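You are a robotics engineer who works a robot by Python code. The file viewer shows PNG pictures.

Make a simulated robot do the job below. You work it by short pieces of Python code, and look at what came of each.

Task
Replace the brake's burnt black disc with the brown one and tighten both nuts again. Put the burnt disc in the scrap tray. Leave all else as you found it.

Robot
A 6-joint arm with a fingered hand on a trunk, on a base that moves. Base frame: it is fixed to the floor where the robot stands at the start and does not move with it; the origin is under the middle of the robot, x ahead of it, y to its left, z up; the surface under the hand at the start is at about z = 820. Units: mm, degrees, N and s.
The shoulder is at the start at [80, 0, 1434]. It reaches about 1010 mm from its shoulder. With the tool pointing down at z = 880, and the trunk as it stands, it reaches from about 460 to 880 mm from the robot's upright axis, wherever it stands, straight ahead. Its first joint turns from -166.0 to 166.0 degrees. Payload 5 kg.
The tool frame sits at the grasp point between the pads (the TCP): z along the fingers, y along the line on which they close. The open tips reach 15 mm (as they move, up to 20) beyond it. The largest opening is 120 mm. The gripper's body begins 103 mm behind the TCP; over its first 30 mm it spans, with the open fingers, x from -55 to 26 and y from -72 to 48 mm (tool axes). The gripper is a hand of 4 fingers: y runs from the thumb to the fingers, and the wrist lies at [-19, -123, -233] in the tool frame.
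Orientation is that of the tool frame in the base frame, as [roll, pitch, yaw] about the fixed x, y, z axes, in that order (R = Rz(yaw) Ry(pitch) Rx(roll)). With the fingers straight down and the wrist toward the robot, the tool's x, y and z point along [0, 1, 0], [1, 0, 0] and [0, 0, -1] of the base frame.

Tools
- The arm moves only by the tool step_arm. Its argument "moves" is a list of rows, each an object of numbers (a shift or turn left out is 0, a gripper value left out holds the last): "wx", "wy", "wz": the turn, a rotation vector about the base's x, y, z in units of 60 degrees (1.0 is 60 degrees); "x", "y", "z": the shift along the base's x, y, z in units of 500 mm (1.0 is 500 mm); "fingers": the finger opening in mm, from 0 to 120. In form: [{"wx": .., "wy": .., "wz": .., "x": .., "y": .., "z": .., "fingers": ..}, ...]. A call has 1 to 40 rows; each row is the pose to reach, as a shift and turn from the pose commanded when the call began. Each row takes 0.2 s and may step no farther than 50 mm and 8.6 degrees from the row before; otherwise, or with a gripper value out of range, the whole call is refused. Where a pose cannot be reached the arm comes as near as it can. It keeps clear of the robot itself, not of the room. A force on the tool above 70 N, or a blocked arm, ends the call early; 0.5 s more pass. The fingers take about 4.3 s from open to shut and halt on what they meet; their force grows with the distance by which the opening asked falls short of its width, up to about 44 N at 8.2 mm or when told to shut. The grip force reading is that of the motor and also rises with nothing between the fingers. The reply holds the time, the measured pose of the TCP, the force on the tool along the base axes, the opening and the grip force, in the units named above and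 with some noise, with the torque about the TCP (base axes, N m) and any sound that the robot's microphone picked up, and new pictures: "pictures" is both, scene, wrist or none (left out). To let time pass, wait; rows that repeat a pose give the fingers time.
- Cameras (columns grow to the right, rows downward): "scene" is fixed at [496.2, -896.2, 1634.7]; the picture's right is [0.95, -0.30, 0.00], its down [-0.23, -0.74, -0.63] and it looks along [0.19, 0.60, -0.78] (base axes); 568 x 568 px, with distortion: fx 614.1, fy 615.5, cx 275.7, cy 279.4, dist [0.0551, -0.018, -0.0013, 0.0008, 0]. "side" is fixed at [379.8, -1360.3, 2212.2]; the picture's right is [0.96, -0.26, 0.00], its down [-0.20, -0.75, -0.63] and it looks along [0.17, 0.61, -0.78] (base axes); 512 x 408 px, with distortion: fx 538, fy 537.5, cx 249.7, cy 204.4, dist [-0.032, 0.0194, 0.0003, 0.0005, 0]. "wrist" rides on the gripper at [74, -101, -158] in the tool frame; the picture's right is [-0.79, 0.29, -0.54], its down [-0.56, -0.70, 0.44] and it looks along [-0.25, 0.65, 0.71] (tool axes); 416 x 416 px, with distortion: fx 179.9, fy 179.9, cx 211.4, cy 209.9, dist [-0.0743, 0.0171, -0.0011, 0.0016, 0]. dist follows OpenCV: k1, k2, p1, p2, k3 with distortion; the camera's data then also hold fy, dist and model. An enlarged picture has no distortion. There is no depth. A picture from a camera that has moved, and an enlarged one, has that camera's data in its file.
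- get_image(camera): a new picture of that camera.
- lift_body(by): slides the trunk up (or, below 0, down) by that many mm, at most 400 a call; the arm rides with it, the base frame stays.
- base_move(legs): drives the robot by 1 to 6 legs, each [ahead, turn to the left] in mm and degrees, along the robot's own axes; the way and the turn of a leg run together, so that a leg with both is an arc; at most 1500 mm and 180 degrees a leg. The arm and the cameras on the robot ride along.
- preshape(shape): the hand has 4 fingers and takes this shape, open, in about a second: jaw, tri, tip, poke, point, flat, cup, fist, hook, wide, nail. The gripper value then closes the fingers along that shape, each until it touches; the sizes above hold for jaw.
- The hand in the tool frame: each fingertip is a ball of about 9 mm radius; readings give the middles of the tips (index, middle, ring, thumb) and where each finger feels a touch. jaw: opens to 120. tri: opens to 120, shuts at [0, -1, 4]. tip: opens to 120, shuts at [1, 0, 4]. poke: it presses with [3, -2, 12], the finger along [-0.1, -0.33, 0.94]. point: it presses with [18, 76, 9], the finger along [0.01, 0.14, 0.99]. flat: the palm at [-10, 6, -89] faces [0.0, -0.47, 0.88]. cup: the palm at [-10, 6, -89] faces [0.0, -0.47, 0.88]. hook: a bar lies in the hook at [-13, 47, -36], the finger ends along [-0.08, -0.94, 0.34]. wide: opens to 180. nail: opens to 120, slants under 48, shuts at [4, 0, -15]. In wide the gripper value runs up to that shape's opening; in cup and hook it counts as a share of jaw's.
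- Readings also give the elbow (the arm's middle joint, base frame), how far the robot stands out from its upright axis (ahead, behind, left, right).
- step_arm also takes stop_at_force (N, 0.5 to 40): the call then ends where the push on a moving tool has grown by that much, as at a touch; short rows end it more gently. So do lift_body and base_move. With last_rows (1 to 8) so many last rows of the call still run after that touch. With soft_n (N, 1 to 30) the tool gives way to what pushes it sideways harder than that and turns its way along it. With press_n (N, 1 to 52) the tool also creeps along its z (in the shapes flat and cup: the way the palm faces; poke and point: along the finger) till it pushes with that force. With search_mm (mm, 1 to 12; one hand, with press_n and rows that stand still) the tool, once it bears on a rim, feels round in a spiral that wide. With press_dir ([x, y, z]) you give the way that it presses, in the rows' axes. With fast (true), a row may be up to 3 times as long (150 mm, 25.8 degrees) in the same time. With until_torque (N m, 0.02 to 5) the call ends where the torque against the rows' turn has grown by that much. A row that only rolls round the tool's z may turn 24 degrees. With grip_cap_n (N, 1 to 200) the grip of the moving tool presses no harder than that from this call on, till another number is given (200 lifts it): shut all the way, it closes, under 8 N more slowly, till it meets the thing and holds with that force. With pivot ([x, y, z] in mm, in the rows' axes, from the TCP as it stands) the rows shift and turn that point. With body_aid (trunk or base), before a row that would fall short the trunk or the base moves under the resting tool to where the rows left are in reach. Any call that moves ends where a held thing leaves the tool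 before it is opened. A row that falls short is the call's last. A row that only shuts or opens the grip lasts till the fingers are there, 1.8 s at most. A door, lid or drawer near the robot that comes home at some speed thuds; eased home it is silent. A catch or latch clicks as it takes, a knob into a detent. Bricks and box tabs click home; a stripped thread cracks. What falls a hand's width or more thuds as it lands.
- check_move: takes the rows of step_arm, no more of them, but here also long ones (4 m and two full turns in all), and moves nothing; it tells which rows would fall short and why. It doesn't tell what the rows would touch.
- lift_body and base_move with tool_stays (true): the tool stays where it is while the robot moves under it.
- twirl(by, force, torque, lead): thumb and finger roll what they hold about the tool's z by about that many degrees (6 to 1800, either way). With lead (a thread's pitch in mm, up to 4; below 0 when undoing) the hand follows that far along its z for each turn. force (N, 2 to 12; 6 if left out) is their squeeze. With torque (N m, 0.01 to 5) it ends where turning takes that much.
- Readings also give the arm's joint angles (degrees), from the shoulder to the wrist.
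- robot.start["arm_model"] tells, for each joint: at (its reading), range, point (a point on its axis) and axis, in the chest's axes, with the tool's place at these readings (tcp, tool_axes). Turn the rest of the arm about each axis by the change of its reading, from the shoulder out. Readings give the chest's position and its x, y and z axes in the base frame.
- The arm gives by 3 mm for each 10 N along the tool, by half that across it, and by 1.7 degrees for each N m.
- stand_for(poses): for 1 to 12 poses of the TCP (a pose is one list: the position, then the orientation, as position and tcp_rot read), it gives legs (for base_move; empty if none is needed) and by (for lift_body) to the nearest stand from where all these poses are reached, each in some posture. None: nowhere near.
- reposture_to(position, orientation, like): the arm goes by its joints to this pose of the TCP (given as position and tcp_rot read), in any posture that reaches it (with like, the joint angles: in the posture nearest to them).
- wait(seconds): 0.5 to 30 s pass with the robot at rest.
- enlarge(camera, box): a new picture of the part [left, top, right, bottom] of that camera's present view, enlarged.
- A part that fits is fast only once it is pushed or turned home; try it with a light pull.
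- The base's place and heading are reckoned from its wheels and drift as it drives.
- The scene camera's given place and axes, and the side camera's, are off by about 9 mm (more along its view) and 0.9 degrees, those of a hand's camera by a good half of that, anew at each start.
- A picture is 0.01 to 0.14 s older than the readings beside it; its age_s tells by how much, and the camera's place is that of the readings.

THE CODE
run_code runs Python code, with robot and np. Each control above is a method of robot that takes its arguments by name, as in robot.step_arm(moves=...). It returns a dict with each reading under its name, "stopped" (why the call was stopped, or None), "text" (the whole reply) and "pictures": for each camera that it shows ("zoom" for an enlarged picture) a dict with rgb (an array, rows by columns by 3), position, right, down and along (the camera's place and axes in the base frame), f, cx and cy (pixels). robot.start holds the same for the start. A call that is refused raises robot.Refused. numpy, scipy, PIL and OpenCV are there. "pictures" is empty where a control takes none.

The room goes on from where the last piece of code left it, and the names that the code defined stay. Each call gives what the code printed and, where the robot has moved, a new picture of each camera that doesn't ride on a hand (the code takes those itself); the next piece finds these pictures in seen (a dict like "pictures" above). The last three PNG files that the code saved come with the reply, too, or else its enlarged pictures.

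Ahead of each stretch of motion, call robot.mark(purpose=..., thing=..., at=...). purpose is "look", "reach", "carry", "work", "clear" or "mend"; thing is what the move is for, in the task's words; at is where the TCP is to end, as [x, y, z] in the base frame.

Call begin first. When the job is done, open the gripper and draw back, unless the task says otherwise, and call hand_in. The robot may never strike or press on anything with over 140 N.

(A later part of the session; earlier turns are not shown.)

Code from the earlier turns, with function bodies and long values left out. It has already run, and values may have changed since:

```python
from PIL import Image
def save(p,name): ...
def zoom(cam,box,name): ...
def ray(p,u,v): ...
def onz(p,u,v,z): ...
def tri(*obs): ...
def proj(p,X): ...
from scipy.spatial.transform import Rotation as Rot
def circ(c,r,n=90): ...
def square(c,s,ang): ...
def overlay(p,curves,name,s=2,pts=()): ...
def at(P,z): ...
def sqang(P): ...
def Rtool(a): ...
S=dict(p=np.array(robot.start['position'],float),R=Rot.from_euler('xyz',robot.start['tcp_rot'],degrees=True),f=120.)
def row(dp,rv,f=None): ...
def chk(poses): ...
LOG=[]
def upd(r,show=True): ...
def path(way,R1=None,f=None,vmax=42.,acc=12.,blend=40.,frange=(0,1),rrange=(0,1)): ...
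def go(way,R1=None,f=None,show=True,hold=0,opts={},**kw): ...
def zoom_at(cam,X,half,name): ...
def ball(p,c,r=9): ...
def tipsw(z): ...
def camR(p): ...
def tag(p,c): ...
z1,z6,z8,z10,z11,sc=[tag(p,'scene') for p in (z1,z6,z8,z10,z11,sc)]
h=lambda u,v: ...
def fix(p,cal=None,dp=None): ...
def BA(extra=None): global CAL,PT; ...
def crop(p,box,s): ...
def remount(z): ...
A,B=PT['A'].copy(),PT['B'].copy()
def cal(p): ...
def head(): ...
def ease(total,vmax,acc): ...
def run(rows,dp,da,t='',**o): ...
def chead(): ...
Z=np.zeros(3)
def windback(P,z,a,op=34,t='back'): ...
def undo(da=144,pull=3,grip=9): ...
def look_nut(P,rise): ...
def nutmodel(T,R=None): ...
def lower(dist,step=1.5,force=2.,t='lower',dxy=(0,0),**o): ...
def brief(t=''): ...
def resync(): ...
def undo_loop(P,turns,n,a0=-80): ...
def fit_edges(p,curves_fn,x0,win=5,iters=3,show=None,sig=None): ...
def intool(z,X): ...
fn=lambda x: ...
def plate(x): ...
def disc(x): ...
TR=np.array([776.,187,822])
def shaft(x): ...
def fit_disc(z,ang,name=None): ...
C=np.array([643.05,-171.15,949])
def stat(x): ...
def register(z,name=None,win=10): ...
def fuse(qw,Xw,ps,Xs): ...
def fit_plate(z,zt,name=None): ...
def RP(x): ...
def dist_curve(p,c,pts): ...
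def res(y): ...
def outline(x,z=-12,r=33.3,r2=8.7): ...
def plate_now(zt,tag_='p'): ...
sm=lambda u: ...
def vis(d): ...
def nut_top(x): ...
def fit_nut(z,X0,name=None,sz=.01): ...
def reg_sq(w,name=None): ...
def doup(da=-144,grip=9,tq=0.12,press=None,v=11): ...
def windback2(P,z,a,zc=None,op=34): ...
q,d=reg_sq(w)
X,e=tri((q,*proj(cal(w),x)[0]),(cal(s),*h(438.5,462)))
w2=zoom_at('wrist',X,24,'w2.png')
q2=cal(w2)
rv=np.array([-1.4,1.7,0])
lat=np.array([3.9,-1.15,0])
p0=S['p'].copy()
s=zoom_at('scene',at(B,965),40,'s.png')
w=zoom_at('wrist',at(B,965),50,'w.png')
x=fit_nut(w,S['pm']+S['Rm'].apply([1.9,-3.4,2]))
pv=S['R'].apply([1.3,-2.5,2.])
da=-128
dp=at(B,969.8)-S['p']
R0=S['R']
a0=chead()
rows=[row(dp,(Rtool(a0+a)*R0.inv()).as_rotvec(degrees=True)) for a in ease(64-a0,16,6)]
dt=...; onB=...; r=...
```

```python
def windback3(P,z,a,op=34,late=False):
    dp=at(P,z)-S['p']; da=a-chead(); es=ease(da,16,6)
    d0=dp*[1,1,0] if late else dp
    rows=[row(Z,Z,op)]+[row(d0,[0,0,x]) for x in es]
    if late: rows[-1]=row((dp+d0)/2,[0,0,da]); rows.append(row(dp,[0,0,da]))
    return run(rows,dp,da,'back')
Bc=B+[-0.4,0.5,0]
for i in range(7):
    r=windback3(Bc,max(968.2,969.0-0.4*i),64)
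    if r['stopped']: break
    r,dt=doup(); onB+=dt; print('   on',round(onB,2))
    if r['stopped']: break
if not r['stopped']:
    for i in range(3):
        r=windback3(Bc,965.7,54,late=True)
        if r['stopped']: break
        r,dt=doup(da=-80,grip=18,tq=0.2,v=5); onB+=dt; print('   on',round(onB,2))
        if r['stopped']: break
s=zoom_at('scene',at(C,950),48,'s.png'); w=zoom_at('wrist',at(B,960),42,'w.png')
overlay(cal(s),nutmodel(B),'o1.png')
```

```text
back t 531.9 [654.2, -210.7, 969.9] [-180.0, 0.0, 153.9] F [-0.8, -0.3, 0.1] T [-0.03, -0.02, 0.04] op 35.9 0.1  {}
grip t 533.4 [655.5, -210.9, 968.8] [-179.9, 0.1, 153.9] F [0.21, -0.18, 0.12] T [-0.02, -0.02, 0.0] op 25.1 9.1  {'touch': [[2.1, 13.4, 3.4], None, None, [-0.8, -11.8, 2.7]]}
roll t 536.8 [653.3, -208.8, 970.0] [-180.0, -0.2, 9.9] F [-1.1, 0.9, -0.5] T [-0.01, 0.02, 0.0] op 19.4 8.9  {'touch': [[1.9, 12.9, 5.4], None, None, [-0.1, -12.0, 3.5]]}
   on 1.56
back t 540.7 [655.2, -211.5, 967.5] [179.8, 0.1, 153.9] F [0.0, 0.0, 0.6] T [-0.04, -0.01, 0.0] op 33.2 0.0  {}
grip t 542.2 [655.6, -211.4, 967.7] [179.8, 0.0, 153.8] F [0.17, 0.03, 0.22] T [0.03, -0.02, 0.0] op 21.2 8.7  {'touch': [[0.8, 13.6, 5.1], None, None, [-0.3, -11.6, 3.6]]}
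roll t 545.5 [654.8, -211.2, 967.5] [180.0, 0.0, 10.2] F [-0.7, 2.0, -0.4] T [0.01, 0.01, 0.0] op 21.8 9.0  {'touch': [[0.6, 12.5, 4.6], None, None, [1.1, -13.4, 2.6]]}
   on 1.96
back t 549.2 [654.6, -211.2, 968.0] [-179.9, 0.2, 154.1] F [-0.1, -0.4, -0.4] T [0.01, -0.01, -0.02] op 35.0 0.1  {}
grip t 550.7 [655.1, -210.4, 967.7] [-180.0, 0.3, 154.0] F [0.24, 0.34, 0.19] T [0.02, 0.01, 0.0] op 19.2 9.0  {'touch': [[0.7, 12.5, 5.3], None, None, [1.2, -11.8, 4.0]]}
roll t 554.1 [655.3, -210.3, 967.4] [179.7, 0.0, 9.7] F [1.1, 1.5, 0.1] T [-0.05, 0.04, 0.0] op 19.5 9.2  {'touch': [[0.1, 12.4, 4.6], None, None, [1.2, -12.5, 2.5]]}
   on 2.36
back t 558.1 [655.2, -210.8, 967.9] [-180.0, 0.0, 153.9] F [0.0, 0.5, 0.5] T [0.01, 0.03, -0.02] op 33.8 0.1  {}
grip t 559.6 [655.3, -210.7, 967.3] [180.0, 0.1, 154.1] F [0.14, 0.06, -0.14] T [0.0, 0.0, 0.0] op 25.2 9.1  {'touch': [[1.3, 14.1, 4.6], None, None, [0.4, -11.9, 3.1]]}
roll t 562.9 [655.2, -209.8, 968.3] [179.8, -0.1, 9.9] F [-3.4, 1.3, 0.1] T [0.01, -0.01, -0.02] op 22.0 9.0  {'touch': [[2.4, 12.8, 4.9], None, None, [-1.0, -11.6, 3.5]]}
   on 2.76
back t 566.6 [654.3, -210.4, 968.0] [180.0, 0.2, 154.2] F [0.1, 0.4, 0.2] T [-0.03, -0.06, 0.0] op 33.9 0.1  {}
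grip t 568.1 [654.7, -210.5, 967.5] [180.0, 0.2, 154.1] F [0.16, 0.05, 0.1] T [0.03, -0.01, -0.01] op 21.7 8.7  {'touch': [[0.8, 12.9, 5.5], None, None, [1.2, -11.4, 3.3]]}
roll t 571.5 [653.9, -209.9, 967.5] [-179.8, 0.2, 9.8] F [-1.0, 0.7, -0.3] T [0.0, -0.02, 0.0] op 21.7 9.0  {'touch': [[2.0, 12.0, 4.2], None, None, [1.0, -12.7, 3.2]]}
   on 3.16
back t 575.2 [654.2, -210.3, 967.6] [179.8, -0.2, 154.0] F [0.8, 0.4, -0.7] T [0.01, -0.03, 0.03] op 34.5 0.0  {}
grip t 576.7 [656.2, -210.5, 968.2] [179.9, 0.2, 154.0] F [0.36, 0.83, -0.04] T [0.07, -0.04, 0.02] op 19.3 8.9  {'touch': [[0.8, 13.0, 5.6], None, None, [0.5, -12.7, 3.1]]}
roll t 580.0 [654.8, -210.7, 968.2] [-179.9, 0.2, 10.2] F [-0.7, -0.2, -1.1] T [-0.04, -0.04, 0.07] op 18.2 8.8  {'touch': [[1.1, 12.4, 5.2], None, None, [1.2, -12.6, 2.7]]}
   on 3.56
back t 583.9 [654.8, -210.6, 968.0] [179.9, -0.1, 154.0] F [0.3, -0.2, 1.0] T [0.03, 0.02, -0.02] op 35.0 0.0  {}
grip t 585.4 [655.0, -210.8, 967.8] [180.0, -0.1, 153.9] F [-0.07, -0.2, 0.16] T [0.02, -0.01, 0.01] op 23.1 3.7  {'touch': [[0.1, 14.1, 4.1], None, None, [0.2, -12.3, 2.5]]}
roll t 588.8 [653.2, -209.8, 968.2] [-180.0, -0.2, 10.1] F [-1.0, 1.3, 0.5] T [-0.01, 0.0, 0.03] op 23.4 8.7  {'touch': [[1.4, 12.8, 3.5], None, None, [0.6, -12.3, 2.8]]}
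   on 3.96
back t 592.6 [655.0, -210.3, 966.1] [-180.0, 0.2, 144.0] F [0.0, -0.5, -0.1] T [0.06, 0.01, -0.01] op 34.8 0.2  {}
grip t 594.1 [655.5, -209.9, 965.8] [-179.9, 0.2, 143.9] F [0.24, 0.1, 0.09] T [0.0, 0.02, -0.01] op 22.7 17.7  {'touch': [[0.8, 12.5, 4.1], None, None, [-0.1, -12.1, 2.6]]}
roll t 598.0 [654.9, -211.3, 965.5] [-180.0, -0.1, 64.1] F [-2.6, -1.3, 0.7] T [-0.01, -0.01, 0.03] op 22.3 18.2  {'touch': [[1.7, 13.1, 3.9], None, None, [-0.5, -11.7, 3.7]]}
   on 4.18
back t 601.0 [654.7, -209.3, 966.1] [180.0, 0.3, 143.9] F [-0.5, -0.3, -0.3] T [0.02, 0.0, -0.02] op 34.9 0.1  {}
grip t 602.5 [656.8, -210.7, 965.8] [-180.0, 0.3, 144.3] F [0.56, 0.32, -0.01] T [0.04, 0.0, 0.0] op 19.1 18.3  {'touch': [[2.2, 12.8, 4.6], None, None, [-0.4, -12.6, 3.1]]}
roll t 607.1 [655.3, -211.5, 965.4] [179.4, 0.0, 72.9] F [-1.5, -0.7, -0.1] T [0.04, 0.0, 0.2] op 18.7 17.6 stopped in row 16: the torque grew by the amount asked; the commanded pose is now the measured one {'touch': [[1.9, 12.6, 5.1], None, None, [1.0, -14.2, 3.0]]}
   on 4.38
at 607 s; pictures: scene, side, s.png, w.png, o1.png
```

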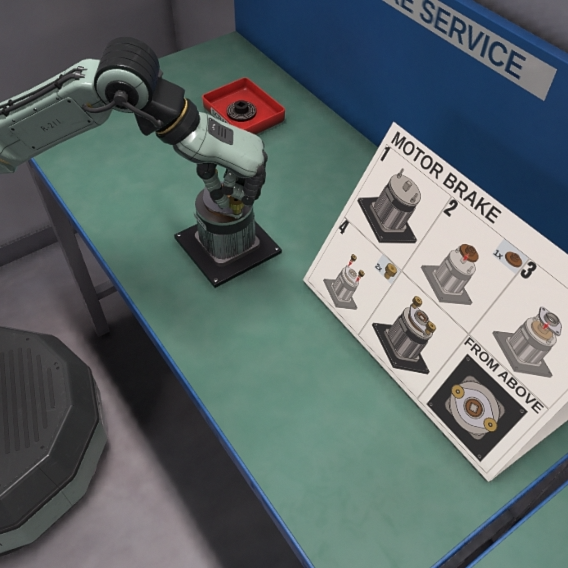

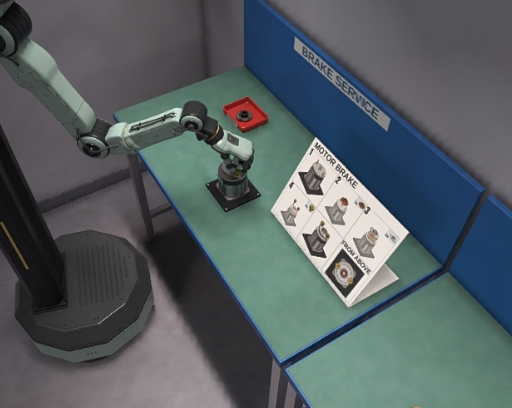

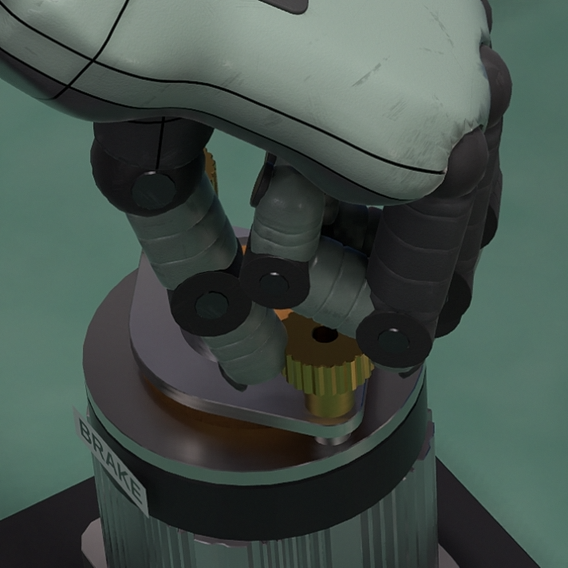

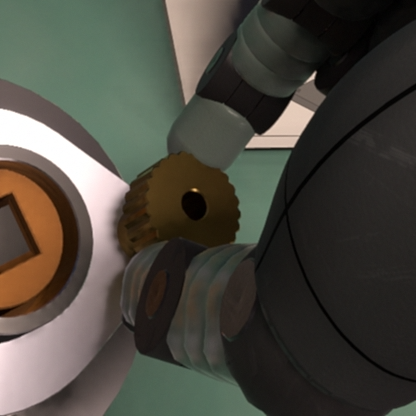

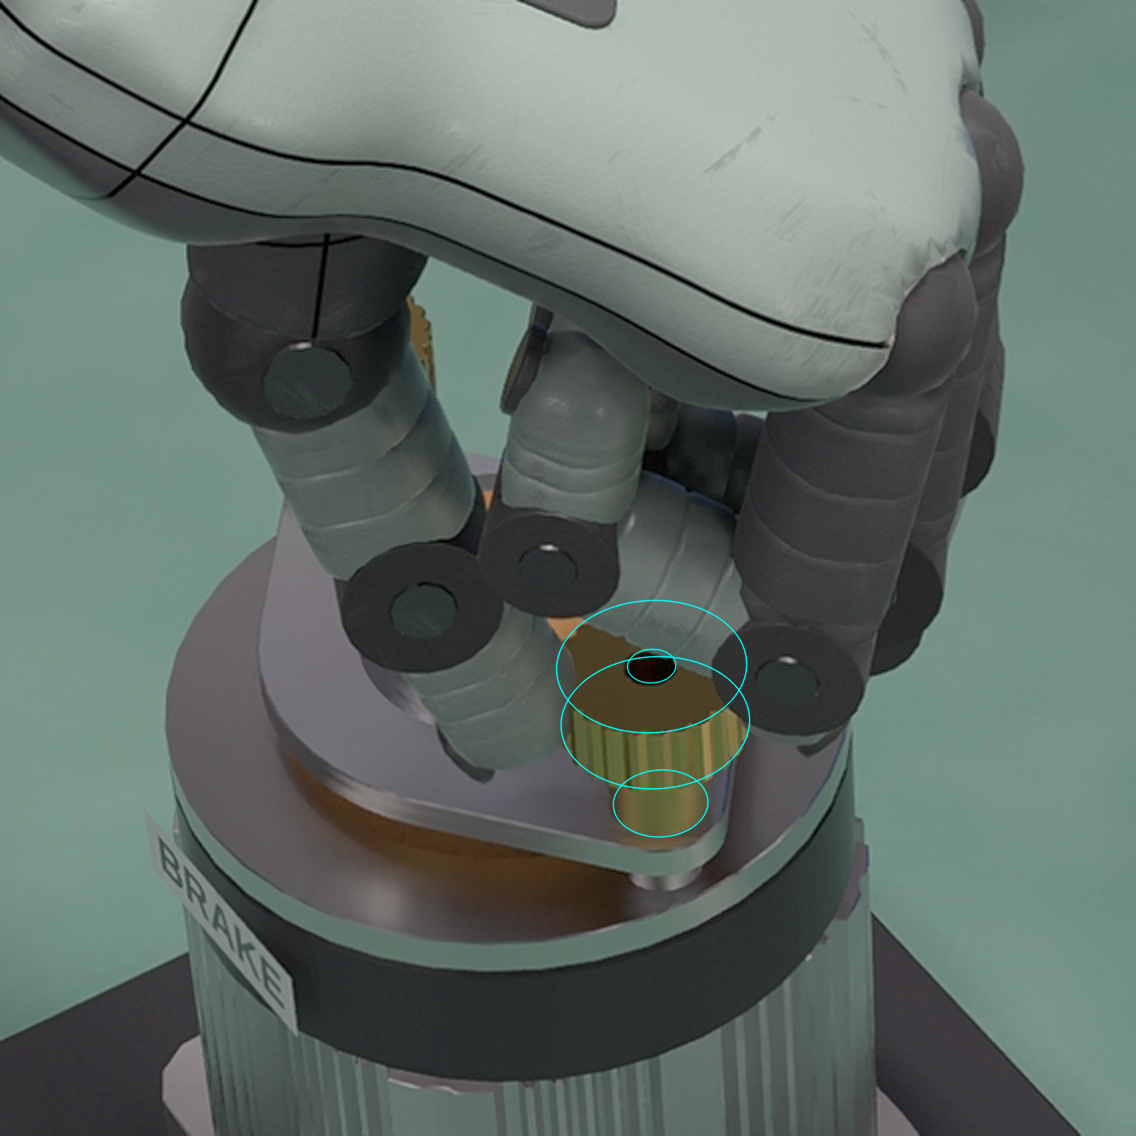

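```python
r=run([row(Z,[0,0,-1.5*(k+1)]) for k in range(3)]+[row(Z,[0,0,-4.5])],Z,-4.5,'snug',until_torque=0.08)
robot.mark(purpose='clear',thing='near nut',at=[640,-240,1125])
run([row(Z,Z,38)],Z,0,'open'); S['p']=S['pm'].copy(); S['R']=S['Rm']
go([at(S['p'],1030),[640,-240,1125]],Rtool(0),f=80,vmax=20,acc=5,blend=30,frange=(0.2,1),rrange=(0.25,1),show=False); brief('away')
f1=zoom('scene',[185,155,265,235],'f1.png')
Image.fromarray(np.hstack([np.asarray(z8['rgb']),np.asarray(f1['rgb'])]).astype(np.uint8)).save('o1.png')
f2=zoom_at('wrist',at(C,940),45,'f2.png'); f3=zoom_at('scene',at(TR,835),48,'f3.png')
print(sorted({k for l in LOG for k in l if k not in robot.start and not k.startswith('stopped')}))
```

```text
snug t 608.0 [655.3, -211.4, 965.4] [179.4, -0.1, 68.8] F [0.1, -0.9, -0.3] T [0.0, 0.0, 0.26] op 18.6 17.9  {'touch': [[0.9, 12.3, 4.8], None, None, [0.4, -14.0, 3.1]]}
open t 609.7 [655.5, -211.1, 965.2] [179.6, -0.2, 68.3] F [-0.15, -0.36, -0.14] T [0.01, 0.0, 0.04] op 37.9 0.1  {}
away t 612.5 [639.9, -240.3, 1127.3] [180.0, 0.3, 89.4] F [-0.5, 0.4, 0.8] T [0.01, 0.0, 0.04] op 80.3 0.1  {}
['fingers rolled', "joints allow a turn about the tool's z of", 'mean force', 'strokes', 'touch']
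at 613 s; pictures: scene, side, o1.png, f2.png, f3.png
```

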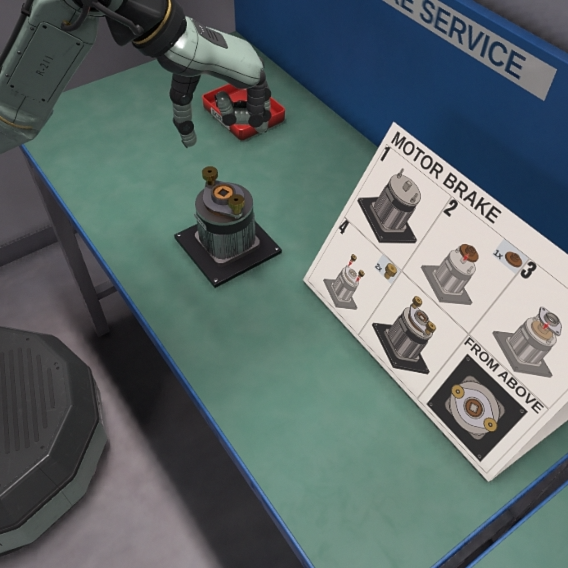

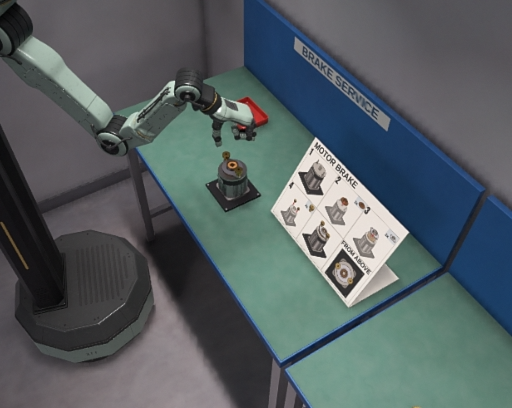

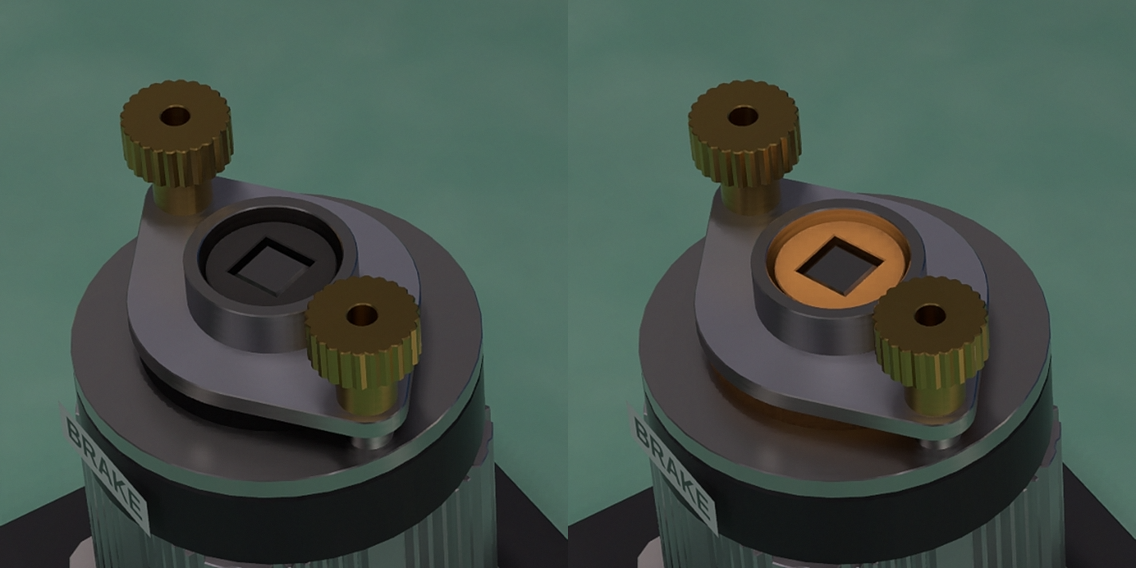

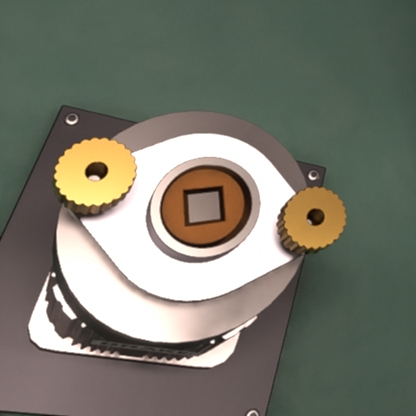

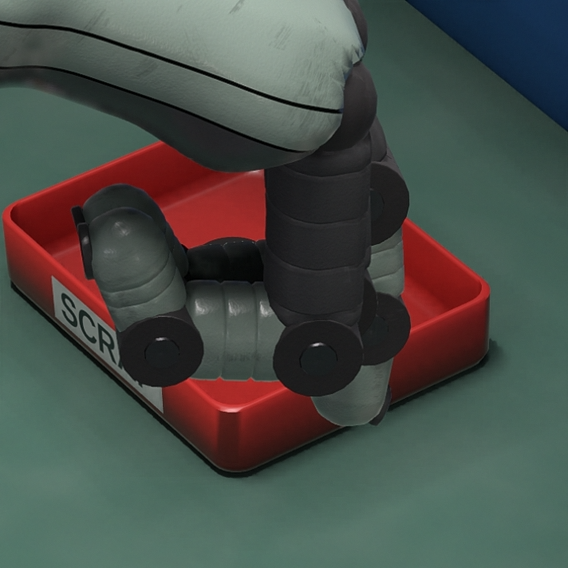

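Request:
hand_in()

```text
Handed in.
```

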